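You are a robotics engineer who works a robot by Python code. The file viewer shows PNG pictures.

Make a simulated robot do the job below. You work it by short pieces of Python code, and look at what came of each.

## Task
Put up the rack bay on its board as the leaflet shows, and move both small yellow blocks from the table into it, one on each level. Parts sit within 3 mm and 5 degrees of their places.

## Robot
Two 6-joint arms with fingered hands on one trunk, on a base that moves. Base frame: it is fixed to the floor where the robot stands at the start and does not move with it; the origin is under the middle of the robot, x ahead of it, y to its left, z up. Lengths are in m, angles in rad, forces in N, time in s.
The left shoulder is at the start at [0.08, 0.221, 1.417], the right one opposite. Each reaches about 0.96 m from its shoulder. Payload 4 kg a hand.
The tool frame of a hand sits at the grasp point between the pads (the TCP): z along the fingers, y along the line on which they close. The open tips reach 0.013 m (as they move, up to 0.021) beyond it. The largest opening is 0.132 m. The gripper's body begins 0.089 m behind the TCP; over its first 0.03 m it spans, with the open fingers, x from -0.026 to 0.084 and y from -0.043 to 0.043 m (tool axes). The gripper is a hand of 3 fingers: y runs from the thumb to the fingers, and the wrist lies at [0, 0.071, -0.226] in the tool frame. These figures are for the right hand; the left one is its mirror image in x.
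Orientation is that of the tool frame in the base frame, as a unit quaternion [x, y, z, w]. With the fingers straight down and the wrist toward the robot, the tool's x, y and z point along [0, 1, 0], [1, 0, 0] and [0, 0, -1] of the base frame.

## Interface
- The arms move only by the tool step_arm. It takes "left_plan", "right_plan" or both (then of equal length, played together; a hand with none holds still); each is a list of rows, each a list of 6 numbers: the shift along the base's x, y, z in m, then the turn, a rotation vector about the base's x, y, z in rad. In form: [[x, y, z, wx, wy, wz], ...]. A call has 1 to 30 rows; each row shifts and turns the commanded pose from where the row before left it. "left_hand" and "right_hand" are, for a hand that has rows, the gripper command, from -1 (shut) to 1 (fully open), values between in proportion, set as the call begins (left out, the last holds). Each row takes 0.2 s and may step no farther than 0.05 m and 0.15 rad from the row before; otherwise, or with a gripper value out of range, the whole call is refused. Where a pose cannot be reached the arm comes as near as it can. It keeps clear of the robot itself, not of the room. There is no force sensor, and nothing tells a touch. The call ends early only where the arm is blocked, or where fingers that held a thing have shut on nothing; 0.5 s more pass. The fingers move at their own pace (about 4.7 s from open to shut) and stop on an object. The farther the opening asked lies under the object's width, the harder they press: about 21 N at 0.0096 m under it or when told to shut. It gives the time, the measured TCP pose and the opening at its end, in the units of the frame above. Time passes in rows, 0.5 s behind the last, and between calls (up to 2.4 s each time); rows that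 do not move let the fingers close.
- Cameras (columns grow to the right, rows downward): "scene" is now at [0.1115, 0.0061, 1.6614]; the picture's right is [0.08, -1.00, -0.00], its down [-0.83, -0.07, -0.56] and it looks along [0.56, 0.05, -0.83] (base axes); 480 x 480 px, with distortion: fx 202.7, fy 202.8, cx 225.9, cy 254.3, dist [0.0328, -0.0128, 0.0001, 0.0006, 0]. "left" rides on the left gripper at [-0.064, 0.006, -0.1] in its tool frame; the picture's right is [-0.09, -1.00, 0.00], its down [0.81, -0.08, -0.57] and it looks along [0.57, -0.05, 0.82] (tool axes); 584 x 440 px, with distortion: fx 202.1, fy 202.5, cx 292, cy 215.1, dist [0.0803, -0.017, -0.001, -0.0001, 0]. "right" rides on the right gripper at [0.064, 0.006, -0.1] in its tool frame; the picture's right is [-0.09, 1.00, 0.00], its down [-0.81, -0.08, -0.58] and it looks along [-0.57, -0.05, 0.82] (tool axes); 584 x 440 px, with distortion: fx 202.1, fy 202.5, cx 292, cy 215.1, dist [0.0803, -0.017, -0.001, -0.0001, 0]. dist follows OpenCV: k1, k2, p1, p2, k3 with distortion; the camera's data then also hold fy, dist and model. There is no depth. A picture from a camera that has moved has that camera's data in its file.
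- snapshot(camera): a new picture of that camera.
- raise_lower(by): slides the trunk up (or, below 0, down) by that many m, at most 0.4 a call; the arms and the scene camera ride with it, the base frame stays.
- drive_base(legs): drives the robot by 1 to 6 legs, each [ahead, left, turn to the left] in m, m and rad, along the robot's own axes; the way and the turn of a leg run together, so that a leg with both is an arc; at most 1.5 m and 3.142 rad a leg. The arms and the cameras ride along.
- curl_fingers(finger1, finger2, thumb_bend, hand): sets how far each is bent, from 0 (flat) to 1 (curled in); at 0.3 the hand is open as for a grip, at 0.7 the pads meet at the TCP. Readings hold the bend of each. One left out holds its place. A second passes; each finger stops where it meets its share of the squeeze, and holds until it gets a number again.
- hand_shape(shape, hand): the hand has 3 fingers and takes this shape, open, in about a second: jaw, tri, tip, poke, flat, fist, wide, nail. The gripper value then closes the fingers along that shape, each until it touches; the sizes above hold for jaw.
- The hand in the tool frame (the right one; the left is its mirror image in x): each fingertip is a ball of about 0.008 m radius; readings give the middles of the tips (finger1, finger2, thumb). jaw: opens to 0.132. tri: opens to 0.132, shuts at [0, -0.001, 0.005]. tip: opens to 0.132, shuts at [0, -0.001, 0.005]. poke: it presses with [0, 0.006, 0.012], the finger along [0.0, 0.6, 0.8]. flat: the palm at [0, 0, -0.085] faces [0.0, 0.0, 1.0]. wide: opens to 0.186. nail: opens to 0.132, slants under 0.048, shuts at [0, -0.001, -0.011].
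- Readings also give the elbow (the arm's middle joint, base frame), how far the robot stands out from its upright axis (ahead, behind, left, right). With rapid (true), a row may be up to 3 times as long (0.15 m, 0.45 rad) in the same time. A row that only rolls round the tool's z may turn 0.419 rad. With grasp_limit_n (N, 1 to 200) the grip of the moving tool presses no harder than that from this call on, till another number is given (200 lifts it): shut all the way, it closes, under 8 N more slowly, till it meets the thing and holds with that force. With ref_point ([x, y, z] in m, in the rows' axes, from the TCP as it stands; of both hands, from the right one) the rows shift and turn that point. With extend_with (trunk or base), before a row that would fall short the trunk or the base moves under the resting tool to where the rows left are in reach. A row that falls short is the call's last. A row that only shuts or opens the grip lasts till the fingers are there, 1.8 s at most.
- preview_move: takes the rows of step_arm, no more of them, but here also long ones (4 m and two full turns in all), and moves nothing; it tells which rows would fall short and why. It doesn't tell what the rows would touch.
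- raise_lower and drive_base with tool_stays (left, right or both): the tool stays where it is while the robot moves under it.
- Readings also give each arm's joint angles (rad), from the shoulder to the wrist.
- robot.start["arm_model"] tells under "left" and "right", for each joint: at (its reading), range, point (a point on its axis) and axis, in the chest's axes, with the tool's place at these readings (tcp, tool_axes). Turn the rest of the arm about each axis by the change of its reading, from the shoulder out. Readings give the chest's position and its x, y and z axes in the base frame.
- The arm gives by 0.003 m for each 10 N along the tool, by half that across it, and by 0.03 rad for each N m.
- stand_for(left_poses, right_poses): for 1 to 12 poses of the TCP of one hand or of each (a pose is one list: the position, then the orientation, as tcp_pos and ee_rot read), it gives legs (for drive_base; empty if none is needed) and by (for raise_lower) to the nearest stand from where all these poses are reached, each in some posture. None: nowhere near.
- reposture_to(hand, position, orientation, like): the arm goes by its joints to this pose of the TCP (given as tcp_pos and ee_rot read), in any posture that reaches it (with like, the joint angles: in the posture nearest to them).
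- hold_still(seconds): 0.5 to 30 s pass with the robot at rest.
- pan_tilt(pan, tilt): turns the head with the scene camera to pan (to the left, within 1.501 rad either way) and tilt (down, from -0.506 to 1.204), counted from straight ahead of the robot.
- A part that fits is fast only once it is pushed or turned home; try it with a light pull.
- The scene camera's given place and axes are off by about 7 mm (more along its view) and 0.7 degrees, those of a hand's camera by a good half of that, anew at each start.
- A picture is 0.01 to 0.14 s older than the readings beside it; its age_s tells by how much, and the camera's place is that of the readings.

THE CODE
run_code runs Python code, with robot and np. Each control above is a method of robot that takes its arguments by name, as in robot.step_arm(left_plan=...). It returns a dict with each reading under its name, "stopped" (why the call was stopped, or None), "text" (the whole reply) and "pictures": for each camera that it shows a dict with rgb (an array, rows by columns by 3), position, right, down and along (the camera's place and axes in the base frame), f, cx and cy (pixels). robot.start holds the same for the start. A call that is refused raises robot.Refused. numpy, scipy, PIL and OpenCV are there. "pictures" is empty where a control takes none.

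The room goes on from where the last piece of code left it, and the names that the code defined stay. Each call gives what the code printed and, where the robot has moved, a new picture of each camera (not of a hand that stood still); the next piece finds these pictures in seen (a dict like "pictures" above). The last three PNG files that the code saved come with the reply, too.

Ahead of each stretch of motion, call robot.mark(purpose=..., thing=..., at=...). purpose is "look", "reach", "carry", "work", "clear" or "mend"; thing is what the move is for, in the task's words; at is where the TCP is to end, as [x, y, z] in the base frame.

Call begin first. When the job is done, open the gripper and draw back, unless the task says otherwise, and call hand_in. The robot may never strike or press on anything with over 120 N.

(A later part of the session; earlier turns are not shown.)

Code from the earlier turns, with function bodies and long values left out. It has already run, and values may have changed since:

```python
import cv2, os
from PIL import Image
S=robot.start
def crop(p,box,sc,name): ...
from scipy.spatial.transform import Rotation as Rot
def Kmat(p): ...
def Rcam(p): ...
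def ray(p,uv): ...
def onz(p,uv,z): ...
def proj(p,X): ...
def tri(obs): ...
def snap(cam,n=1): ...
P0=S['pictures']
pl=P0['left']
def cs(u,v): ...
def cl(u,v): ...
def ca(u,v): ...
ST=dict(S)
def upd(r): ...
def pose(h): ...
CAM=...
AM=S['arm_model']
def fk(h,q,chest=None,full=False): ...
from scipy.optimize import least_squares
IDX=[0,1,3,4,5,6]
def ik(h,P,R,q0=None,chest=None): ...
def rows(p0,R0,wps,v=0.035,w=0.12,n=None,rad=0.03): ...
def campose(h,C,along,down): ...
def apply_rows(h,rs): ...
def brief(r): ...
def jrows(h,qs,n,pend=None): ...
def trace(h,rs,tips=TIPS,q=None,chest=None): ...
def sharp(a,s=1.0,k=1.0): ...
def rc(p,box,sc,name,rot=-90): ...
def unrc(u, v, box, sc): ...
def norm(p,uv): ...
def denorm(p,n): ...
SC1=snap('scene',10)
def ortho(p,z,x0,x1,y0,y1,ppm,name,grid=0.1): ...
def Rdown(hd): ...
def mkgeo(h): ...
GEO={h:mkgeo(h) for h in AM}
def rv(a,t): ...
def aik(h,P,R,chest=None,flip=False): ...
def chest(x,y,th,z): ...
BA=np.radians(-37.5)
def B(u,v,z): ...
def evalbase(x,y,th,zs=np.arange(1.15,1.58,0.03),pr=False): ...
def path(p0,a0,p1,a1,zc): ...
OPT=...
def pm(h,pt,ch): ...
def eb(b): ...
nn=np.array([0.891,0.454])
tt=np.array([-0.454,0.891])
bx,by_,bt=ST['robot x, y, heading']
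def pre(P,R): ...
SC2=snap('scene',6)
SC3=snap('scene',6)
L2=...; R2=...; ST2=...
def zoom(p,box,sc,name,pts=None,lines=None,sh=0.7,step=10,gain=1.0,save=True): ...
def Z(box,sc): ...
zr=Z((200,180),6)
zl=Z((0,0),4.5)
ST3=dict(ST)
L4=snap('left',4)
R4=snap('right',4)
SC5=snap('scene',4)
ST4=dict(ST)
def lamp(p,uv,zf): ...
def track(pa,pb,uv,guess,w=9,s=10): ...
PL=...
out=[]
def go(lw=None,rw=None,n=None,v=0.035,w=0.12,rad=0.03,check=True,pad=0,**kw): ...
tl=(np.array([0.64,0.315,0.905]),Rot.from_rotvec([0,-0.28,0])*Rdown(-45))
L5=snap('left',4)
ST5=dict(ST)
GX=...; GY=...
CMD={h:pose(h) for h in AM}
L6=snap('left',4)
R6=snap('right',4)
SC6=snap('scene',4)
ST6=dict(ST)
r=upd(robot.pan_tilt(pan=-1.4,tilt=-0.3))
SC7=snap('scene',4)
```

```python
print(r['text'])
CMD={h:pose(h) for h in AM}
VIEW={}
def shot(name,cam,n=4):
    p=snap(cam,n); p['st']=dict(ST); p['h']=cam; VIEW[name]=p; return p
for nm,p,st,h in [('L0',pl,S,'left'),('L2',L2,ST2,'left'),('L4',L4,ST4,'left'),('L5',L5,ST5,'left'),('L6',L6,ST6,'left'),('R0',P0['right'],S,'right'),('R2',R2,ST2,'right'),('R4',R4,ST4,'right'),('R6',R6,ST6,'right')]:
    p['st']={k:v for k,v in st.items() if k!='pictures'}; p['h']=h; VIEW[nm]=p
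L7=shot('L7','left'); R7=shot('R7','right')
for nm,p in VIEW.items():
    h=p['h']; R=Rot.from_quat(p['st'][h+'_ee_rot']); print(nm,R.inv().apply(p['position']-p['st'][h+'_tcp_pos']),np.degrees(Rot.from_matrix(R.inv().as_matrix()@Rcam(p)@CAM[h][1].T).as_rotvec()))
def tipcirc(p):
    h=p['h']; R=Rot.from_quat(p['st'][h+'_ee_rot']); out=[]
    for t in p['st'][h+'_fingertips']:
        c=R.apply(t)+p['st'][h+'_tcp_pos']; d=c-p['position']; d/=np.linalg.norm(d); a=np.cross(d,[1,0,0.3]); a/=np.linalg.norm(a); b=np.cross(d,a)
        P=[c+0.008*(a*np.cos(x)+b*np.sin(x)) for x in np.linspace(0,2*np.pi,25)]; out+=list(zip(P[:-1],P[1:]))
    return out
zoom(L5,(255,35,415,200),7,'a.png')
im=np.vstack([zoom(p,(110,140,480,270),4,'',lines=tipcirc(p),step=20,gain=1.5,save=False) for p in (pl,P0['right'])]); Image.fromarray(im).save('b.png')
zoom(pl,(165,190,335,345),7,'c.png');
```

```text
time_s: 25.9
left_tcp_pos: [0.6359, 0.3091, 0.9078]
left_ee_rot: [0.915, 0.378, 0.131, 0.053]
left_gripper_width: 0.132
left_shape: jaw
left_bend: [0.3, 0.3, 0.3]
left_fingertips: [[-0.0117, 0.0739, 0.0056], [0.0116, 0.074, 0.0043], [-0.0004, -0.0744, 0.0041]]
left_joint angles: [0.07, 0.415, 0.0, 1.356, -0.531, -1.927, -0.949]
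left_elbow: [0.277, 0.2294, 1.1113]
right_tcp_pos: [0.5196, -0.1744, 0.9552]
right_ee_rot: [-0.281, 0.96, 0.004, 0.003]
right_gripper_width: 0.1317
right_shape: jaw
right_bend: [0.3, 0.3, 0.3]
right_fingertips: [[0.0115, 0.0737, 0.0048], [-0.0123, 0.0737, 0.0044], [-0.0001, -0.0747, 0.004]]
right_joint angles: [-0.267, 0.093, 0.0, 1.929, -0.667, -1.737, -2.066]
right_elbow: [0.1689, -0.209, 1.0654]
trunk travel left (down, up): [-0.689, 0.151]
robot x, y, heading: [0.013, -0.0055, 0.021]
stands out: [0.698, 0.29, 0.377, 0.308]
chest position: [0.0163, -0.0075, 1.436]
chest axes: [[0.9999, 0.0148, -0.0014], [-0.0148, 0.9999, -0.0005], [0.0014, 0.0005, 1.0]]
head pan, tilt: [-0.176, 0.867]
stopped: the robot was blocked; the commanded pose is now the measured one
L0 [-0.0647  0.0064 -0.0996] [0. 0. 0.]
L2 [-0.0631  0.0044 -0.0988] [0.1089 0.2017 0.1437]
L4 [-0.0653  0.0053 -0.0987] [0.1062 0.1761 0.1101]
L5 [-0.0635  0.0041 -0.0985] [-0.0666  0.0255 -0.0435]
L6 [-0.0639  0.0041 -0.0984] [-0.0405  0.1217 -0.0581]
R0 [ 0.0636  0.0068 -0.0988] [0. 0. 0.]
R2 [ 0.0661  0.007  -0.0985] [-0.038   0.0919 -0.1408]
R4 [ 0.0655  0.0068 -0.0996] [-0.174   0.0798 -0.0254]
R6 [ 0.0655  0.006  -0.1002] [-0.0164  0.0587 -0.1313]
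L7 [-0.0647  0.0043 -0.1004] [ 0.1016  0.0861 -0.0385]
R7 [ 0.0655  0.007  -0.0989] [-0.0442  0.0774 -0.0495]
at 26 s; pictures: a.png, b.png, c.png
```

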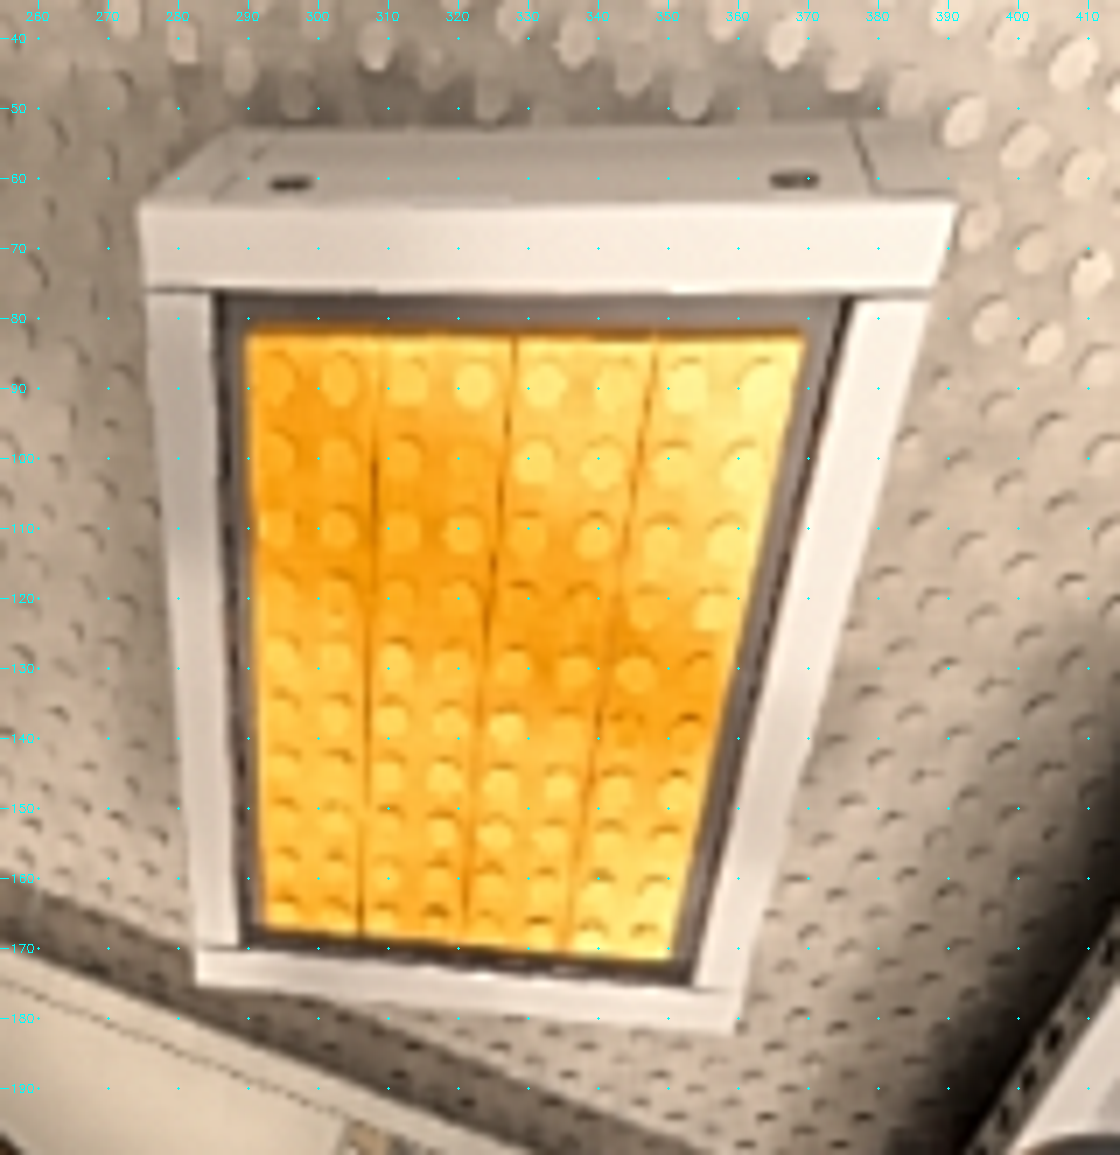

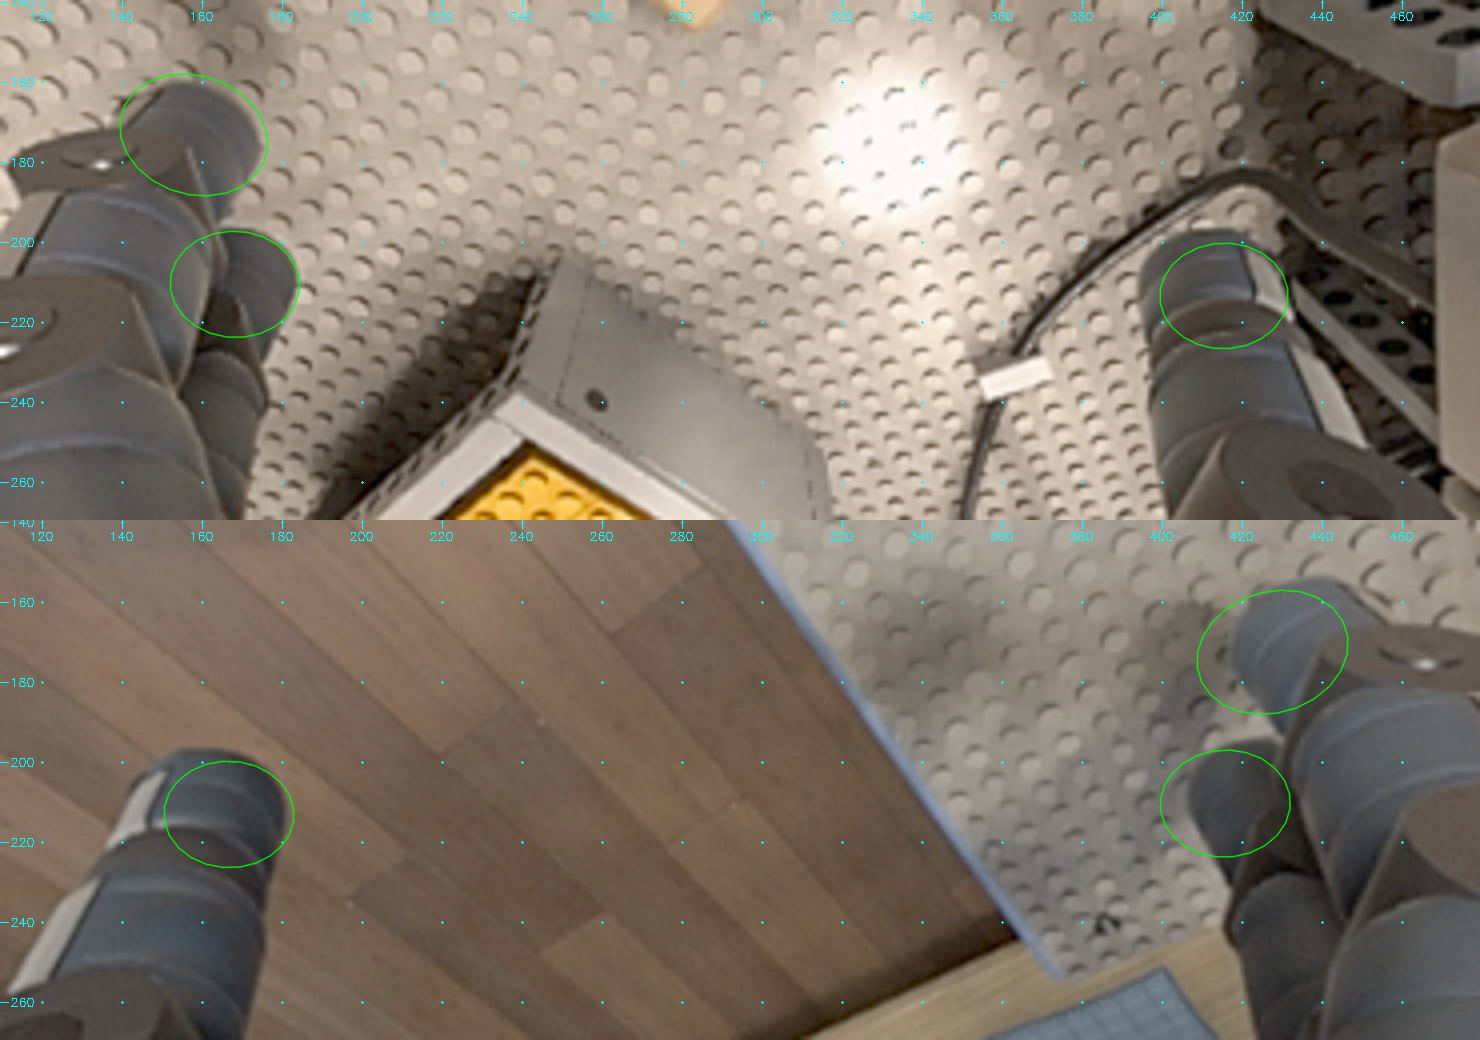

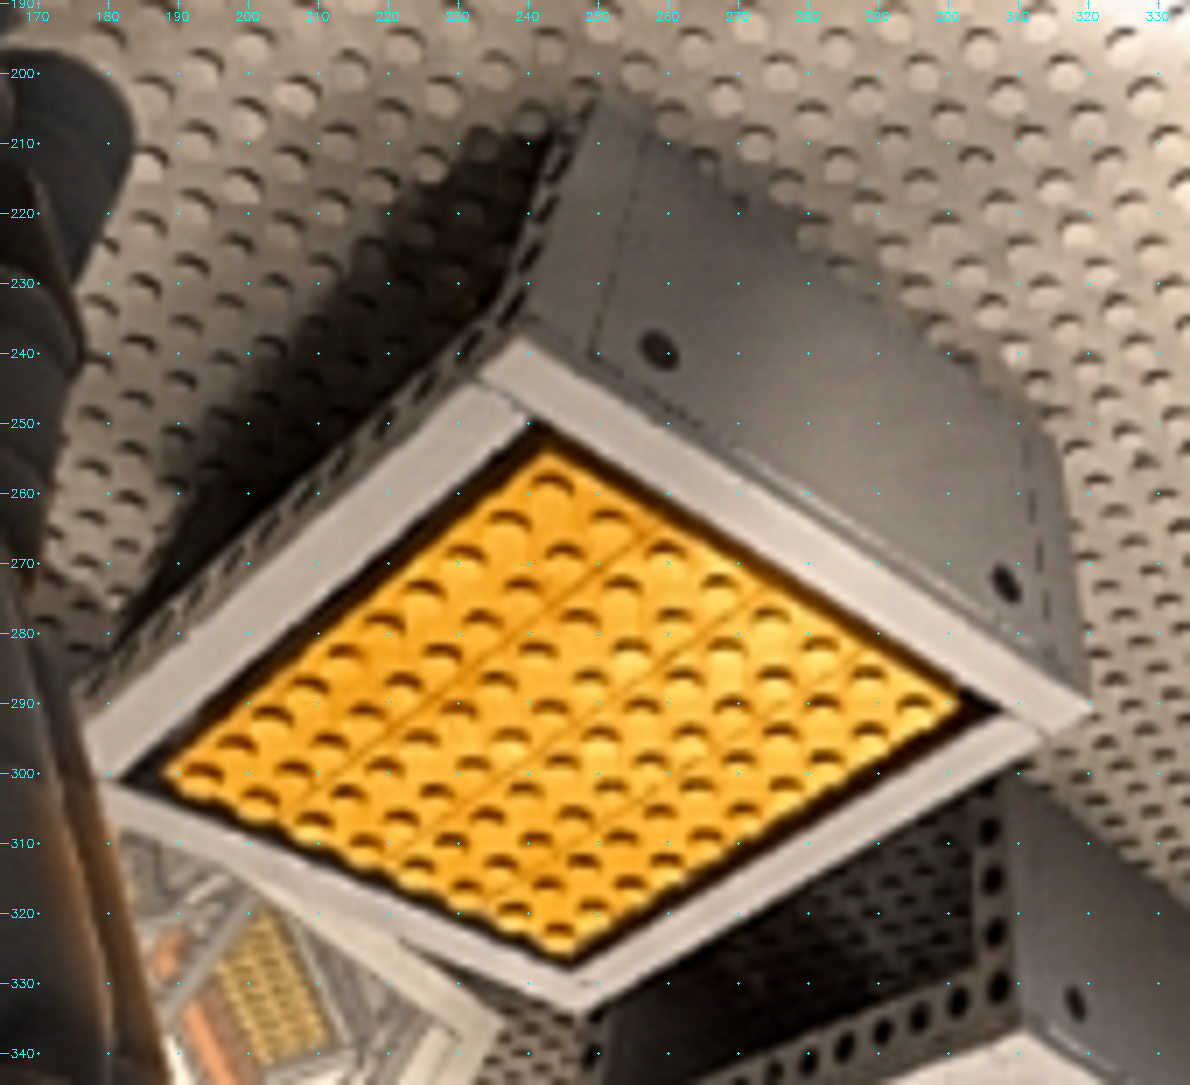

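```python
from scipy.ndimage import map_coordinates
PAR={}; PRI={}
def par(n,v,s=None):
    PAR[n]=np.atleast_1d(np.array(v,float)).copy()
    PRI[n]=(PAR[n].copy(),np.ones(len(PAR[n]))*(np.array(s,float) if s is not None else 1e3))
for h in AM: par('he_'+h,np.zeros(6),[.003]*3+[.005]*3)
def cam(nm,P=None):
    P=PAR if P is None else P; p=VIEW[nm]
    if 'Rc' not in p: p['Rc']=Rcam(p)
    if 'v_'+nm not in PAR: par('v_'+nm,np.zeros(6),[.0005]*3+[.0015]*3)
    e=P['he_'+p['h']]; v=P.get('v_'+nm,np.zeros(6))
    return p['position']+p['Rc']@e[:3]+v[:3], cv2.Rodrigues(v[3:])[0]@p['Rc']@cv2.Rodrigues(e[3:])[0]
def cview(nm):
    C,R=cam(nm); p=dict(VIEW[nm]); p.update(position=C,right=R[:,0],down=R[:,1],along=R[:,2]); return p
def T4(x,pts):
    c,s=np.cos(x[3]),np.sin(x[3]); R=np.array([[c,-s,0],[s,c,0],[0,0,1]])
    if len(x)>4: R=R@cv2.Rodrigues(np.array([x[4],x[5],0.]))[0]
    return np.array(pts,float)@R.T+x[:3]
OBS=[]  # (view, kind, fn, normalized rays, sigma, tag)
def addpt(nm,fn,uv,s=0.4,tag=''): cam(nm); OBS.append((nm,'p',fn,norm(VIEW[nm],[uv]),s,tag))
def addedge(nm,fn,s=0.3,rng=2.5,t0=0.08,t1=0.92,tag='',thr=4,sign=0,mask=None):
    p=cview(nm); a,b=fn(PAR); X=np.linspace(a+(b-a)*t0,a+(b-a)*t1,60); c=(X-p['position'])@Rcam(p)
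    X=X[(c[:,2]>0.01)&(np.hypot(c[:,0],c[:,1])<1.8*c[:,2])]
    if len(X)<3: return 0
    uv=proj(p,X); tg=proj(p,X+(b-a)*1e-3)-uv; tg/=np.linalg.norm(tg,axis=1)[:,None]; nr=np.c_[-tg[:,1],tg[:,0]]
    ok=(uv[:,0]>4)&(uv[:,0]<579)&(uv[:,1]>4)&(uv[:,1]<435)
    if mask is not None: ok&=mask(uv)
    uv,nr=uv[ok],nr[ok]
    if len(uv)<3: return 0
    k=max(1,int(len(uv)*2/ max(np.linalg.norm(uv[-1]-uv[0]),1))); uv,nr=uv[::k],nr[::k]
    if 'g' not in VIEW[nm]: VIEW[nm]['g']=cv2.GaussianBlur(p['rgb'].astype(np.float32),(0,0),0.6)
    g=VIEW[nm]['g']; d=np.arange(-rng,rng+.01,0.1); out=[]
    for q,n_ in zip(uv,nr):
        t_=np.array([n_[1],-n_[0]])
        f=lambda o:np.mean([[map_coordinates(g[...,ch],((q+t_*j)[None]+np.outer(d+o,n_))[:,::-1].T,order=1) for ch in range(3)] for j in (-1,0,1)],0)
        df=f(.6)-f(-.6); G=np.linalg.norm(df,axis=0)
        if sign: G=G*(np.sign(df.sum(0))==sign)
        i=G.argmax()
        if 2<i<len(d)-3 and G[i]>thr:
            w_=np.clip(G-0.7*G[i],0,None)*(np.abs(d-d[i])<1.3); out.append(q+n_*(w_@d)/w_.sum())
    if len(out)>=2: OBS.append((nm,'e',fn,norm(p,out),s*np.sqrt(max(1,len(out)/4)),tag))
    return len(out)
def resid(P,obs):
    cams={nm:cam(nm,P) for nm in set(o[0] for o in obs)}; out=[]
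    for nm,k,fn,n_,s,tag in obs:
        C,R=cams[nm]; X=(np.atleast_2d(fn(P))-C)@R
        if k=='p': out.append((X[0,:2]/X[0,2]-n_[0])*202)
        else:
            l=np.cross(X[0],X[1]); l/=np.hypot(l[0],l[1]); out.append((n_@l[:2]+l[2])*202)
    return out
def fit(names=None,obs=None,show=True,bad=0.6):
    obs=OBS if obs is None else obs; names=list(PAR) if names is None else names
    sz=np.cumsum([0]+[len(PAR[n]) for n in names])
    def unp(x):
        P=dict(PAR); P.update({n:x[a:b] for n,a,b in zip(names,sz[:-1],sz[1:])}); return P
    def f(x):
        P=unp(x); rs=[]
        for r_,o in zip(resid(P,obs),obs): rs.append(np.sign(r_)*np.sqrt(np.log1p((r_/0.7)**2))*0.7/o[4] if o[1]=='e' else r_/o[4])
        return np.concatenate(rs+[(P[n]-PRI[n][0])/PRI[n][1] for n in names])
    s=least_squares(f,np.concatenate([PAR[n] for n in names]),x_scale=1e-3,max_nfev=30)
    PAR.update({k:v.copy() for k,v in unp(s.x).items()}); sd=np.sqrt(np.diag(np.linalg.pinv(s.jac.T@s.jac)))
    if show:
        for n,a,b in zip(names,sz[:-1],sz[1:]):
            if show is True or n in show: print(n,np.round(PAR[n]*1000,1),'+-',np.round(sd[a:b]*1000,1))
        print('cost',round(2*s.cost,1),'bad:',[(o[0],o[5],round(float(np.sqrt(np.mean(r_**2))),1)) for r_,o in zip(resid(PAR,obs),obs) if np.sqrt(np.mean(r_**2))>bad])
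# models
par('blk1',[0.635,0.322,0.792,np.radians(51)]); par('bdim',[0.052,0.044,0.044],0.004)
def bpt(n,sx,sy,low=0): return lambda P:T4(P[n],[[sx*P['bdim'][0],sy*P['bdim'][1],-low*P['bdim'][2]]])[0]
def seg(f,g): return lambda P:np.array([f(P),g(P)])
CS=[(-1,-1),(-1,1),(1,1),(1,-1)]
def btop(n): return [seg(bpt(n,*CS[i]),bpt(n,*CS[(i+1)%4])) for i in range(4)]
def blines(n): return [e(PAR) for e in btop(n)]+[seg(bpt(n,*c),bpt(n,*c,1))(PAR) for c in CS]+[seg(bpt(n,s,-1,1),bpt(n,s,1,1))(PAR) for s in (-1,1)]
par('bay',[0.612,0.074,0.768,BA]); par('sdim',[0.068,0.040,0.008,0.052],0.003)  # socket u, hole v, half width, half length ; origin at socket top level
def hole(su,sv): return lambda P:T4(P['bay'],[[su*P['sdim'][0],sv*P['sdim'][1],0]])[0]
def scorn(su,a,b): return lambda P:T4(P['bay'],[[su*P['sdim'][0]+a*P['sdim'][2],b*P['sdim'][3],0]])[0]
def sedges(su): return [seg(scorn(su,*CS[i]),scorn(su,*CS[(i+1)%4])) for i in range(4)]
z5=Z((255,35),7); z0=Z((165,190),7)
for c,uv in zip(CS,[(138,203),(957,202),(735,1036),(198,984)]): addpt('L5',bpt('blk1',*c),z5(*uv),tag='b')
for c,uv in zip(CS,[(520,337),(1093,707),(580,1015)]): addpt('L0',bpt('blk1',*c),z0(*uv),tag='b')
for c,uv in zip(CS,[(930,932),(1195,877),(1293,1093),(1078,1130)]): addpt('L2',bpt('blk1',*c),zl(*uv),0.6,tag='b')
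addpt('L0',bpt('blk1',-1,-1,1),z0(604,80),1,'foot'); addpt('L0',bpt('blk1',-1,1,1),z0(1055,430),1,'foot')
def blob(nm,uv,r=4):
    g=VIEW[nm]['rgb'].astype(float).mean(2); uv=np.array(uv,float)
    for _ in range(3):
        Y,X=np.mgrid[0:g.shape[0],0:g.shape[1]]; d=np.hypot(X-uv[0],Y-uv[1]); bg=np.median(g[(d>r-1)&(d<r+.5)]); m=d<r; w=np.clip(bg-g[m]-0.2*(bg-g[m].min()),0,None); uv=np.array([X[m]@w,Y[m]@w])/w.sum()
    return uv
for nm,hh,uv,rr in [('L0',(-1,1),cl(753,96),9),('L2',(-1,1),zl(584,529),4.5),('L2',(-1,-1),zl(215,77),7),('L2',(1,1),zl(159,675),3.5),('R2',(1,1),zr(936,549),3),('R2',(1,-1),zr(862,387),3),('L4',(-1,1),(134.6,113.6),4.2),('L4',(-1,-1),(58.5,16.3),6.5),('L4',(1,1),(43.5,145.6),3.3)]:
    b_=blob(nm,uv,rr); print(nm,np.round(b_-uv,2)); addpt(nm,hole(*hh),b_,0.25,'hole')
fit(show=False)
for nm in ('L0','L2','L4','L5','L6','L7'):
    for i,e in enumerate(btop('blk1')):
        if not(nm=='L0' and i==2): addedge(nm,e,tag='b%d'%i,rng=1.8)
for nm in ('L0','L2','L4','R2','R4','R6','R7'):
    for su in ((-1,1) if nm[0]=='L' else (1,)):
        for i,e in enumerate(sedges(su)): addedge(nm,e,tag='s%d_%d'%(su,i),rng=2,t0=.15,t1=.85)
fit()
def baylines(): return [e(PAR) for su in (-1,1) for e in sedges(su)]
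def holes(): return [hole(a,b)(PAR) for a,b in CS]
zoom(cview('L2'),(0,0,300,260),4.5,'a.png',step=20,lines=baylines()+blines('blk1'),pts=holes())
zoom(cview('L0'),(255,0,425,160),7,'b.png',step=10,lines=baylines()+blines('blk1'),pts=holes());
```

```text
L0 [0.61 0.41]
L2 [-0.12 -0.02]
L2 [-0.21 -0.04]
L2 [0.19 0.1 ]
R2 [-0.03  0.05]
R2 [-0.05  0.17]
L4 [0.42 0.1 ]
L4 [-0.39  0.13]
L4 [ 0.08 -0.14]
he_left [ 0.   1.  -1.7  0.  -2.2  9.2] +- [0.9 1.5 1.5 2.  2.5 2.4]
he_right [ 1.2  2.5  5.3  2.1 -0.8 -0.5] +- [2.  2.  2.2 4.  4.  4.1]
blk1 [634.1 321.3 794.8 878.7] +- [0.8 0.7 2.2 3. ]
bdim [51.8 43.8 48. ] +- [0.2 0.1 1.1]
bay [ 610.3   72.9  769.2 -665. ] +- [0.9 1.2 2.3 2.7]
sdim [67.2 40.   7.8 52. ] +- [0.3 0.1 0.1 0.2]
v_L5 [-0.1  0.1  0.1  0.3  0.1 -0.4] +- [0.3 0.3 0.4 1.3 1.3 1.3]
v_L0 [-0.1 -0.1 -0.2 -0.3  0.4  0.6] +- [0.5 0.5 0.4 1.3 1.4 1.3]
v_L2 [-0.4 -0.1  0.2 -0.5  0.4 -0.3] +- [0.4 0.4 0.4 1.1 1.2 1.1]
v_R2 [-0.1 -0.1 -0.2 -0.8  0.6 -0.1] +- [0.4 0.4 0.5 1.2 1.3 1.3]
v_L4 [ 0.3 -0.1 -0.1  0.2  0.  -0.5] +- [0.4 0.4 0.4 1.1 1.2 1.1]
v_L6 [-0.1  0.1  0.2  0.3 -0.   0.1] +- [0.3 0.3 0.4 1.3 1.3 1.4]
v_L7 [ 0.4  0.1 -0.   0.2 -0.7 -0.1] +- [0.4 0.3 0.4 1.3 1.3 1.4]
v_R4 [-0.2 -0.1 -0.2 -0.6  0.8  0.3] +- [0.4 0.4 0.5 1.2 1.3 1.3]
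v_R6 [ 0.1  0.3  0.3  1.2 -0.6  0.3] +- [0.4 0.4 0.5 1.2 1.3 1.3]
v_R7 [ 0.2 -0.   0.1  0.  -0.7 -0.5] +- [0.4 0.4 0.5 1.2 1.3 1.3]
cost 140.3 bad: [('L2', 'b', 0.6), ('L2', 'b', 0.6), ('L0', 's-1_0', 0.7)]
at 26 s; pictures: a.png, b.png
```

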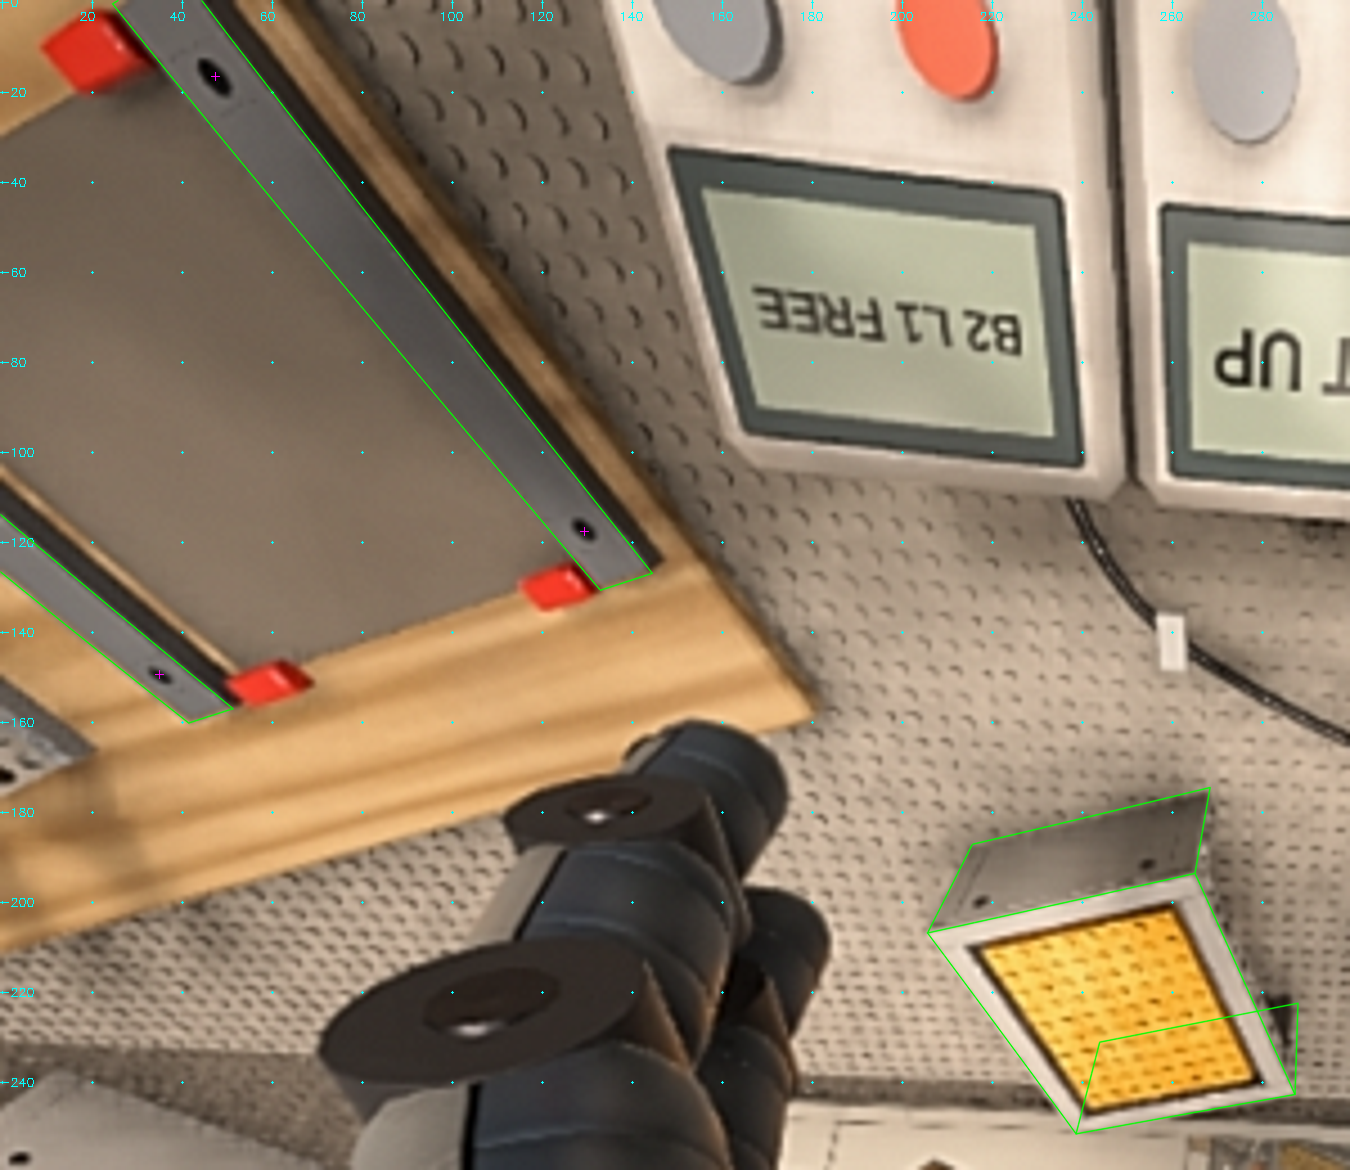

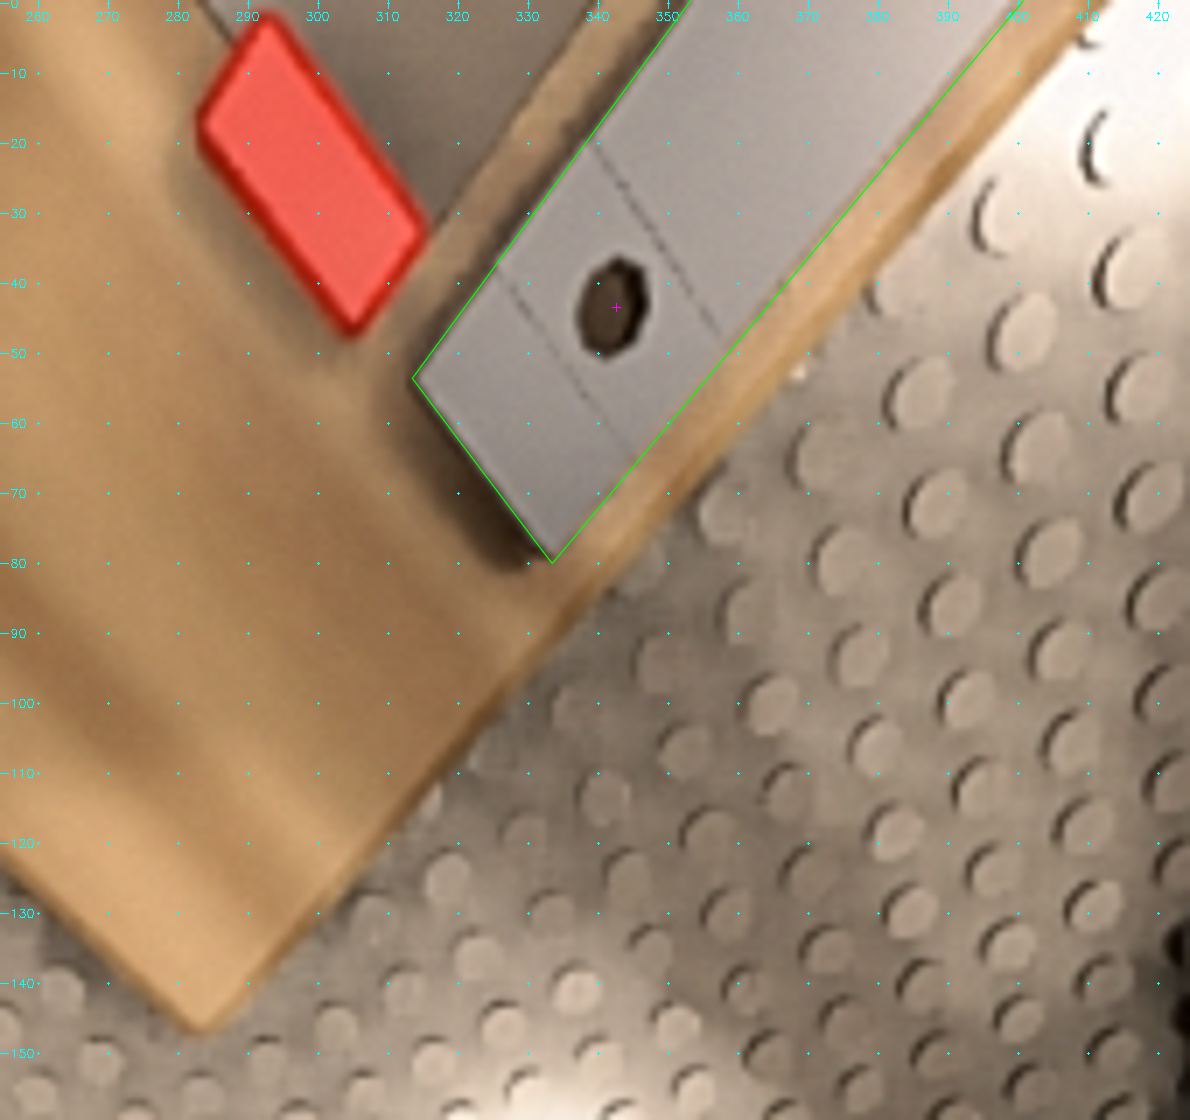

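```python
from scipy.optimize import minimize
q0=np.array(ST['right_joint angles']); tg=np.array([0.12,-0.15,1.85])
def cost(x,ret=False):
    q=np.zeros(7);q[IDX]=x; P,R=fk('right',q); C=P+R.apply(CAM['right'][0]); c=(tg-C)@(R.as_matrix()@CAM['right'][1]); c/=np.linalg.norm(c)
    a,b=np.arctan2(c[0],c[2]),np.arctan2(c[1],c[2])
    if ret: return P,R.as_matrix(),np.degrees([a,b])
    return np.sum((x-q0[IDX])**2*[6,6,6,1,1,1])+1e3*(max(0,abs(a)-0.2)**2+max(0,abs(b+0.05)-0.42)**2+max(0,0.97-P[2])**2+max(0,P[1]-0.02)**2)
rg=GEO['right']['rg'][IDX]; sols=[]
for d5 in (-2,-1,0,1,2,3):
  for d6 in (0,1.5,3):
    s=minimize(cost,np.clip(q0[IDX]+[0,0,0,d5,d6,0],rg[:,0]+.15,rg[:,1]-.15),bounds=list(zip(rg[:,0]+.15,rg[:,1]-.15))); sols.append((round(s.fun,2),s.x))
seen_=set()
for f,x in sorted(sols,key=lambda a:a[0]):
    if f in seen_ or len(seen_)>3: continue
    seen_.add(f); print(f,np.round(x,2),*cost(x,True))
print(q0[IDX])
c6=cview('L6'); nb=onz(c6,[(432,155),(385,228)],0.794); print(nb, (nb-PAR['blk1'][:3])@Rot.from_rotvec([0,0,PAR['blk1'][3]]).as_matrix())
def tobay(X): return (np.array(X)-PAR['bay'][:3])@Rot.from_rotvec([0,0,PAR['bay'][3]]).as_matrix()*1000
for a,b in [((293,1),zl(520,588)),((282.5,17),zl(545,612)),((305,48),zl(591,598)),((316,33),zl(566,573))]:
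    X,e=tri([(cview('L0'),a),(cview('L2'),b)]); print(tobay(X),e)
for z in (1.436,1.40,1.38,1.366):
    ch=(np.r_[ST['chest position'][:2],z],np.array(ST['chest axes']).T)
    print(z,[round(aik('left',p,Rdown(a),ch)[1],2) for p,a in [([.634,.321,.86],-39.7),([.634,.321,.84],-39.7),([.634,.321,.799],-39.7),([.634,.30,.835],-45),([.62,.2,.84],-85),([.61,.073,.84],-128),([.61,.073,.805],-128)]])
```

```text
5.9 [-0.28  0.24  2.26  0.13  0.21 -1.25] [ 0.4702 -0.0326  1.5498] [[ 0.6647 -0.7411 -0.0945]
 [ 0.6524  0.5142  0.5567]
 [-0.364  -0.4317  0.8253]] [11.5069 21.3017]
7.11 [-0.31  0.18  2.13 -2.7  -1.86 -0.43] [ 0.3893 -0.2701  1.4312] [[ 0.2802  0.9599 -0.0027]
 [-0.7202  0.2084 -0.6617]
 [-0.6346  0.1873  0.7498]] [-11.5231  21.3084]
7.44 [-0.24  0.07  1.88  2.02 -1.85 -2.51] [ 0.2768 -0.0272  1.2288] [[-0.2726 -0.179  -0.9453]
 [ 0.1413 -0.9793  0.1447]
 [-0.9517 -0.0942  0.2922]] [11.5855 21.2585]
31.27 [-0.2  -0.01  1.73  2.71 -1.13  2.31] [0.4436 0.0055 1.2525] [[ 0.6302 -0.709  -0.3164]
 [ 0.6245  0.2207  0.7492]
 [-0.4613 -0.6697  0.5819]] [-11.6251  21.4835]
[-0.267  0.093  1.929 -0.667 -1.737 -2.066]
[[0.5677 0.3968 0.794 ]
 [0.6416 0.4702 0.794 ]] [[ 0.0157  0.0993 -0.0008]
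 [ 0.1194  0.0892 -0.0008]]
[-40.0775  46.4574  -0.8177] [array([-0.2,  0.7]), array([-0.2, -0.2])]
[-39.6703  53.1188  -2.197 ] [array([-0.1,  0.3]), array([-0.1, -0.1])]
[-54.8603  53.3027  -0.9434] [array([ 0.1, -0.2]), array([0.1, 0.1])]
[-55.0513  46.4198   0.3567] [array([-0.2,  0.4]), array([-0.2, -0.1])]
1.436 [np.float64(0.1), np.float64(0.18), np.float64(-1.05), np.float64(0.2), np.float64(0.32), np.float64(0.61), np.float64(0.7)]
1.4 [np.float64(-0.02), np.float64(0.05), np.float64(0.21), np.float64(0.07), np.float64(0.23), np.float64(0.52), np.float64(0.61)]
1.38 [np.float64(-0.07), np.float64(-0.02), np.float64(0.12), np.float64(0.01), np.float64(0.19), np.float64(0.48), np.float64(0.56)]
1.366 [np.float64(-0.11), np.float64(-0.05), np.float64(0.07), np.float64(-0.03), np.float64(0.16), np.float64(0.45), np.float64(0.53)]
at 26 s; pictures: none, as the robot has not moved
```

```python
for n_,s in [('S',S),('2',ST2),('3',ST3),('4',ST4),('5',ST5),('6',ST6),('now',ST)]: print(n_,s['chest position'],s['chest axes'],s['robot x, y, heading'],s['stands out'],s['head pan, tilt'])
for n_,p in [('SC1',SC1),('SC2',SC2),('SC3',SC3),('SC5',SC5),('SC6',SC6),('SC7',SC7)]: print(n_,p['position'],p['along'],p['right'])
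zoom(SC3,(0,0,480,480),2.2,'a.png',step=40,gain=2.0)
zoom(snap('scene',8),(200,0,480,300),3.5,'b.png',step=40,gain=2.2,sh=0)
zoom(R7,(0,0,584,170),2.6,'c.png',step=40,gain=2.0,sh=0);
```

```text
S [0.0052, 0.0, 1.4165] [[1.0, 0.0, -0.0036], [0.0, 1.0, 0.0], [0.0036, 0.0, 1.0]] [-0.0054, 0.0004, -0.001] [0.726, 0.29, 0.293, 0.293] [0.082, 0.974]
2 [0.0032, -0.0001, 1.4949] [[1.0, 0.0, -0.002], [0.0, 1.0, -0.0002], [0.002, 0.0002, 1.0]] [-0.0054, 0.0004, -0.001] [0.561, 0.29, 0.372, 0.309] [0.049, 1.1]
3 [0.0031, 0.0004, 1.5069] [[1.0, 0.0, -0.002], [0.0, 1.0, -0.0002], [0.002, 0.0002, 1.0]] [-0.0054, 0.0004, -0.001] [0.56, 0.29, 0.373, 0.309] [0.049, 1.1]
4 [0.0032, 0.0004, 1.507] [[1.0, 0.0, -0.002], [0.0, 1.0, -0.0002], [0.002, 0.0002, 1.0]] [-0.0054, 0.0004, -0.001] [0.56, 0.29, 0.373, 0.309] [0.049, 1.1]
5 [0.0034, 0.0006, 1.5066] [[1.0, 0.0, -0.0027], [0.0, 1.0, -0.0003], [0.0027, 0.0003, 1.0]] [-0.0054, 0.0004, -0.001] [0.711, 0.29, 0.38, 0.309] [0.049, 1.1]
6 [0.0166, -0.0081, 1.4357] [[0.9999, 0.0153, -0.0026], [-0.0153, 0.9999, -0.0003], [0.0026, 0.0004, 1.0]] [0.0131, -0.0052, 0.023] [0.701, 0.29, 0.38, 0.309] [0.049, 1.1]
now [0.0163, -0.0075, 1.436] [[0.9999, 0.0148, -0.0014], [-0.0148, 0.9999, -0.0005], [0.0014, 0.0005, 1.0]] [0.013, -0.0055, 0.021] [0.698, 0.29, 0.377, 0.308] [-0.176, 0.867]
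SC1 [0.1106 0.0064 1.6615] [ 0.5575  0.0456 -0.8289] [ 0.0814 -0.9967 -0.0001]
SC2 [0.1106 0.0064 1.7397] [ 0.5576  0.0456 -0.8288] [ 0.0814 -0.9967 -0.0001]
SC3 [0.116  0.0068 1.8681] [0.9195 0.075  0.386 ] [ 0.0814 -0.9967 -0.0001]
SC5 [0.1003 0.0036 1.7424] [ 0.4514  0.0221 -0.8921] [ 0.049  -0.9988  0.0001]
SC6 [ 0.115  -0.0032  1.6722] [ 0.4505  0.0288 -0.8923] [ 0.0643 -0.9979  0.0002]
SC7 [ 0.1278 -0.0209  1.6897] [ 0.6374 -0.1049 -0.7633] [-0.1616 -0.9869  0.0007]
at 26 s; pictures: a.png, b.png, c.png
```

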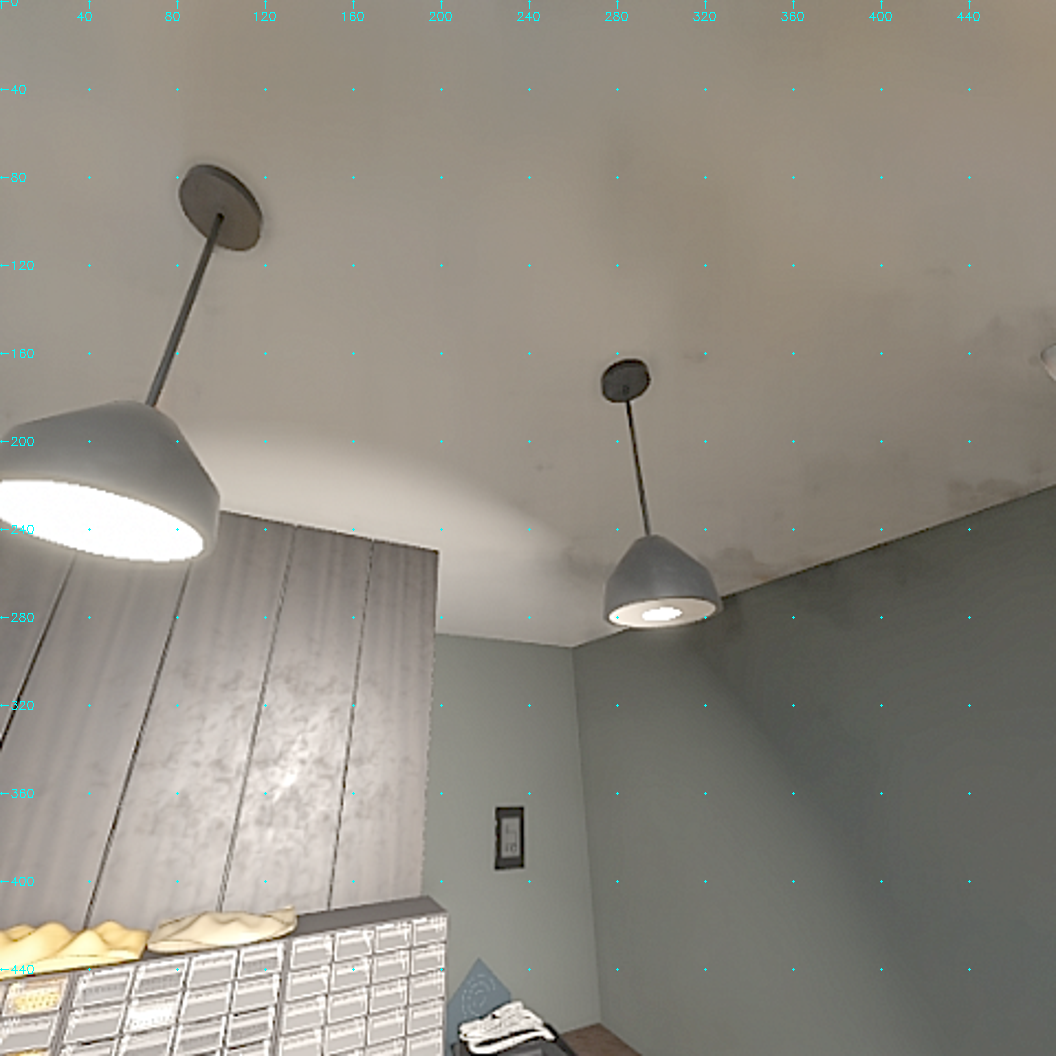

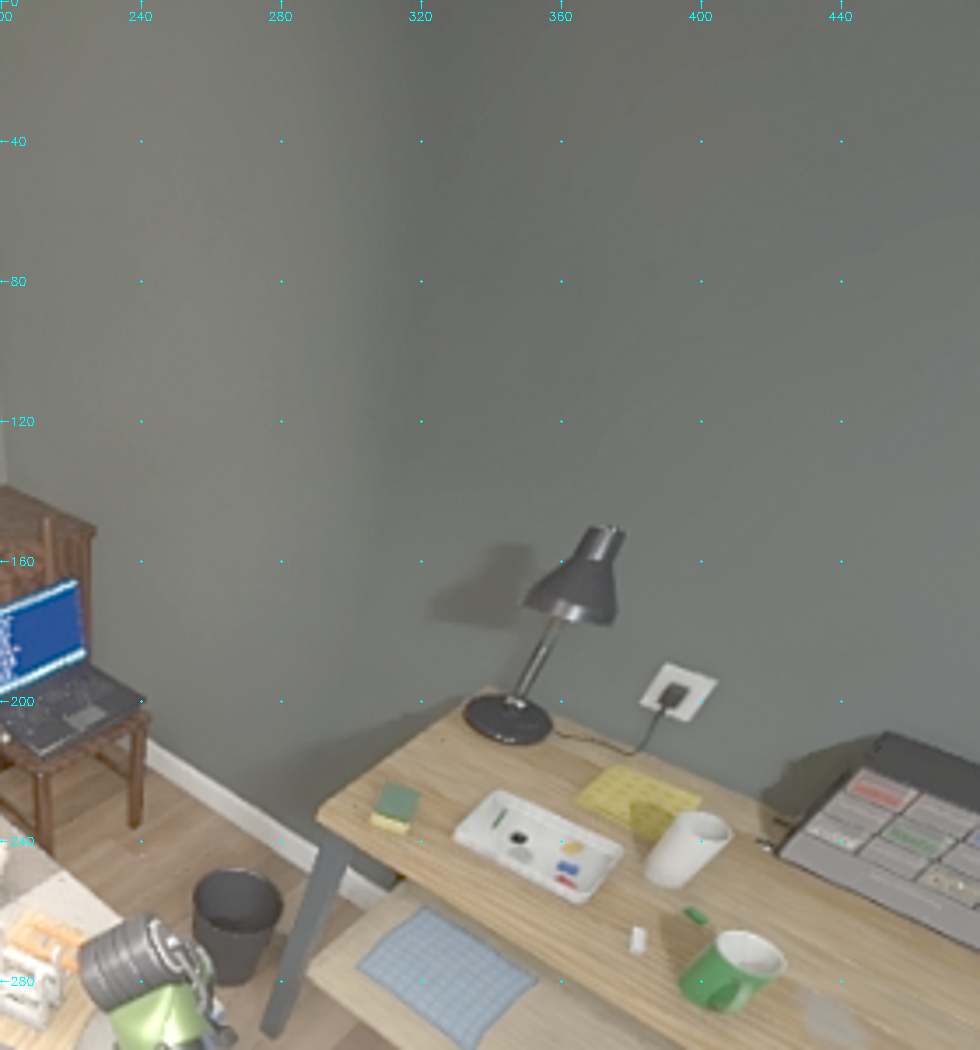

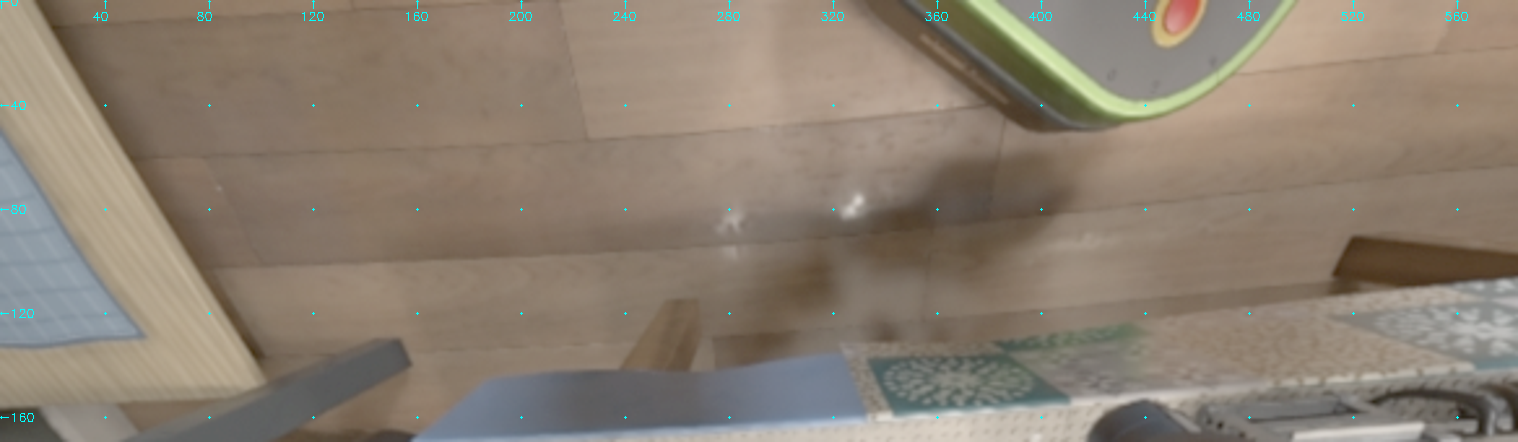

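```python
robot.mark(purpose='mend',thing='head, back off from what blocked it',at=list(ST['left_tcp_pos']))
r=upd(robot.pan_tilt(pan=0.08,tilt=1.08)); brief(r); print(r['head pan, tilt'],r['chest axes'])
CMD={h:pose(h) for h in AM}
q0=np.array(ST['right_joint angles']); tg=np.array([0.15,-0.12,1.75])
def cost(x,ret=False):
    q=np.zeros(7);q[IDX]=x; P,R=fk('right',q); C=P+R.apply(CAM['right'][0]); c=(tg-C)@(R.as_matrix()@CAM['right'][1]); c/=np.linalg.norm(c)
    a,b=np.arctan2(c[0],c[2]),np.arctan2(c[1],c[2])
    if ret: return P,R.as_matrix(),np.degrees([a,b])
    return np.sum((x-q0[IDX])**2*[4,4,4,1,1,1])+1e3*(max(0,abs(a)-0.25)**2+max(0,abs(b+0.05)-0.5)**2+max(0,0.97-P[2])**2+max(0,P[1]-0.02)**2)
sols=[]
for d5 in (-2,-1,0,1,2,3):
  for d6 in (0,1.5,3):
    s=minimize(cost,np.clip(q0[IDX]+[0,0,0,d5,d6,0],rg[:,0]+.1,rg[:,1]-.1),bounds=list(zip(rg[:,0]+.1,rg[:,1]-.1))); sols.append((round(s.fun,2),s.x))
seen_=set(); BEST=[]
for f,x in sorted(sols,key=lambda a:a[0]):
    if f in seen_ or len(seen_)>2: continue
    seen_.add(f); BEST.append(x); print(f,np.round(x,2),*cost(x,True))
```

```text
t 27.1 stopped: None
left [0.6383, 0.3128, 0.9041] [0.915, 0.379, 0.128, 0.054] w 0.132 q [0.075, 0.426, 0.0, 1.332, -0.527, -1.916, -0.948]
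right [0.5242, -0.171, 0.9526] [-0.281, 0.96, 0.004, 0.001] w 0.1317 q [-0.271, 0.103, 0.0, 1.913, -0.668, -1.737, -2.063]
chest [0.0187, -0.0088, 1.4352] base [0.0131, -0.0052, 0.023]
[0.08, 1.079] [[0.9999, 0.0153, -0.0028], [-0.0153, 0.9999, -0.0003], [0.0028, 0.0004, 1.0]]
5.51 [-0.29  0.25  2.41  0.09  0.07 -1.3 ] [ 0.4322 -0.0331  1.5823] [[ 0.713  -0.6954 -0.0892]
 [ 0.5962  0.5344  0.5992]
 [-0.369  -0.4804  0.7956]] [14.3662 25.8792]
6.81 [-0.14  0.26  2.05  0.03  0.67 -1.55] [ 0.5205 -0.075   1.5058] [[ 0.968  -0.2508 -0.0061]
 [ 0.1979  0.7485  0.6329]
 [-0.1542 -0.6139  0.7742]] [-6.1908 26.0236]
6.92 [-0.19  0.07  1.85  1.89 -1.91 -2.59] [ 0.2884 -0.0289  1.1918] [[-0.1858 -0.226  -0.9562]
 [ 0.0697 -0.9738  0.2165]
 [-0.9801 -0.0264  0.1967]] [14.4441 25.835 ]
at 27 s; pictures: scene, right, left
```

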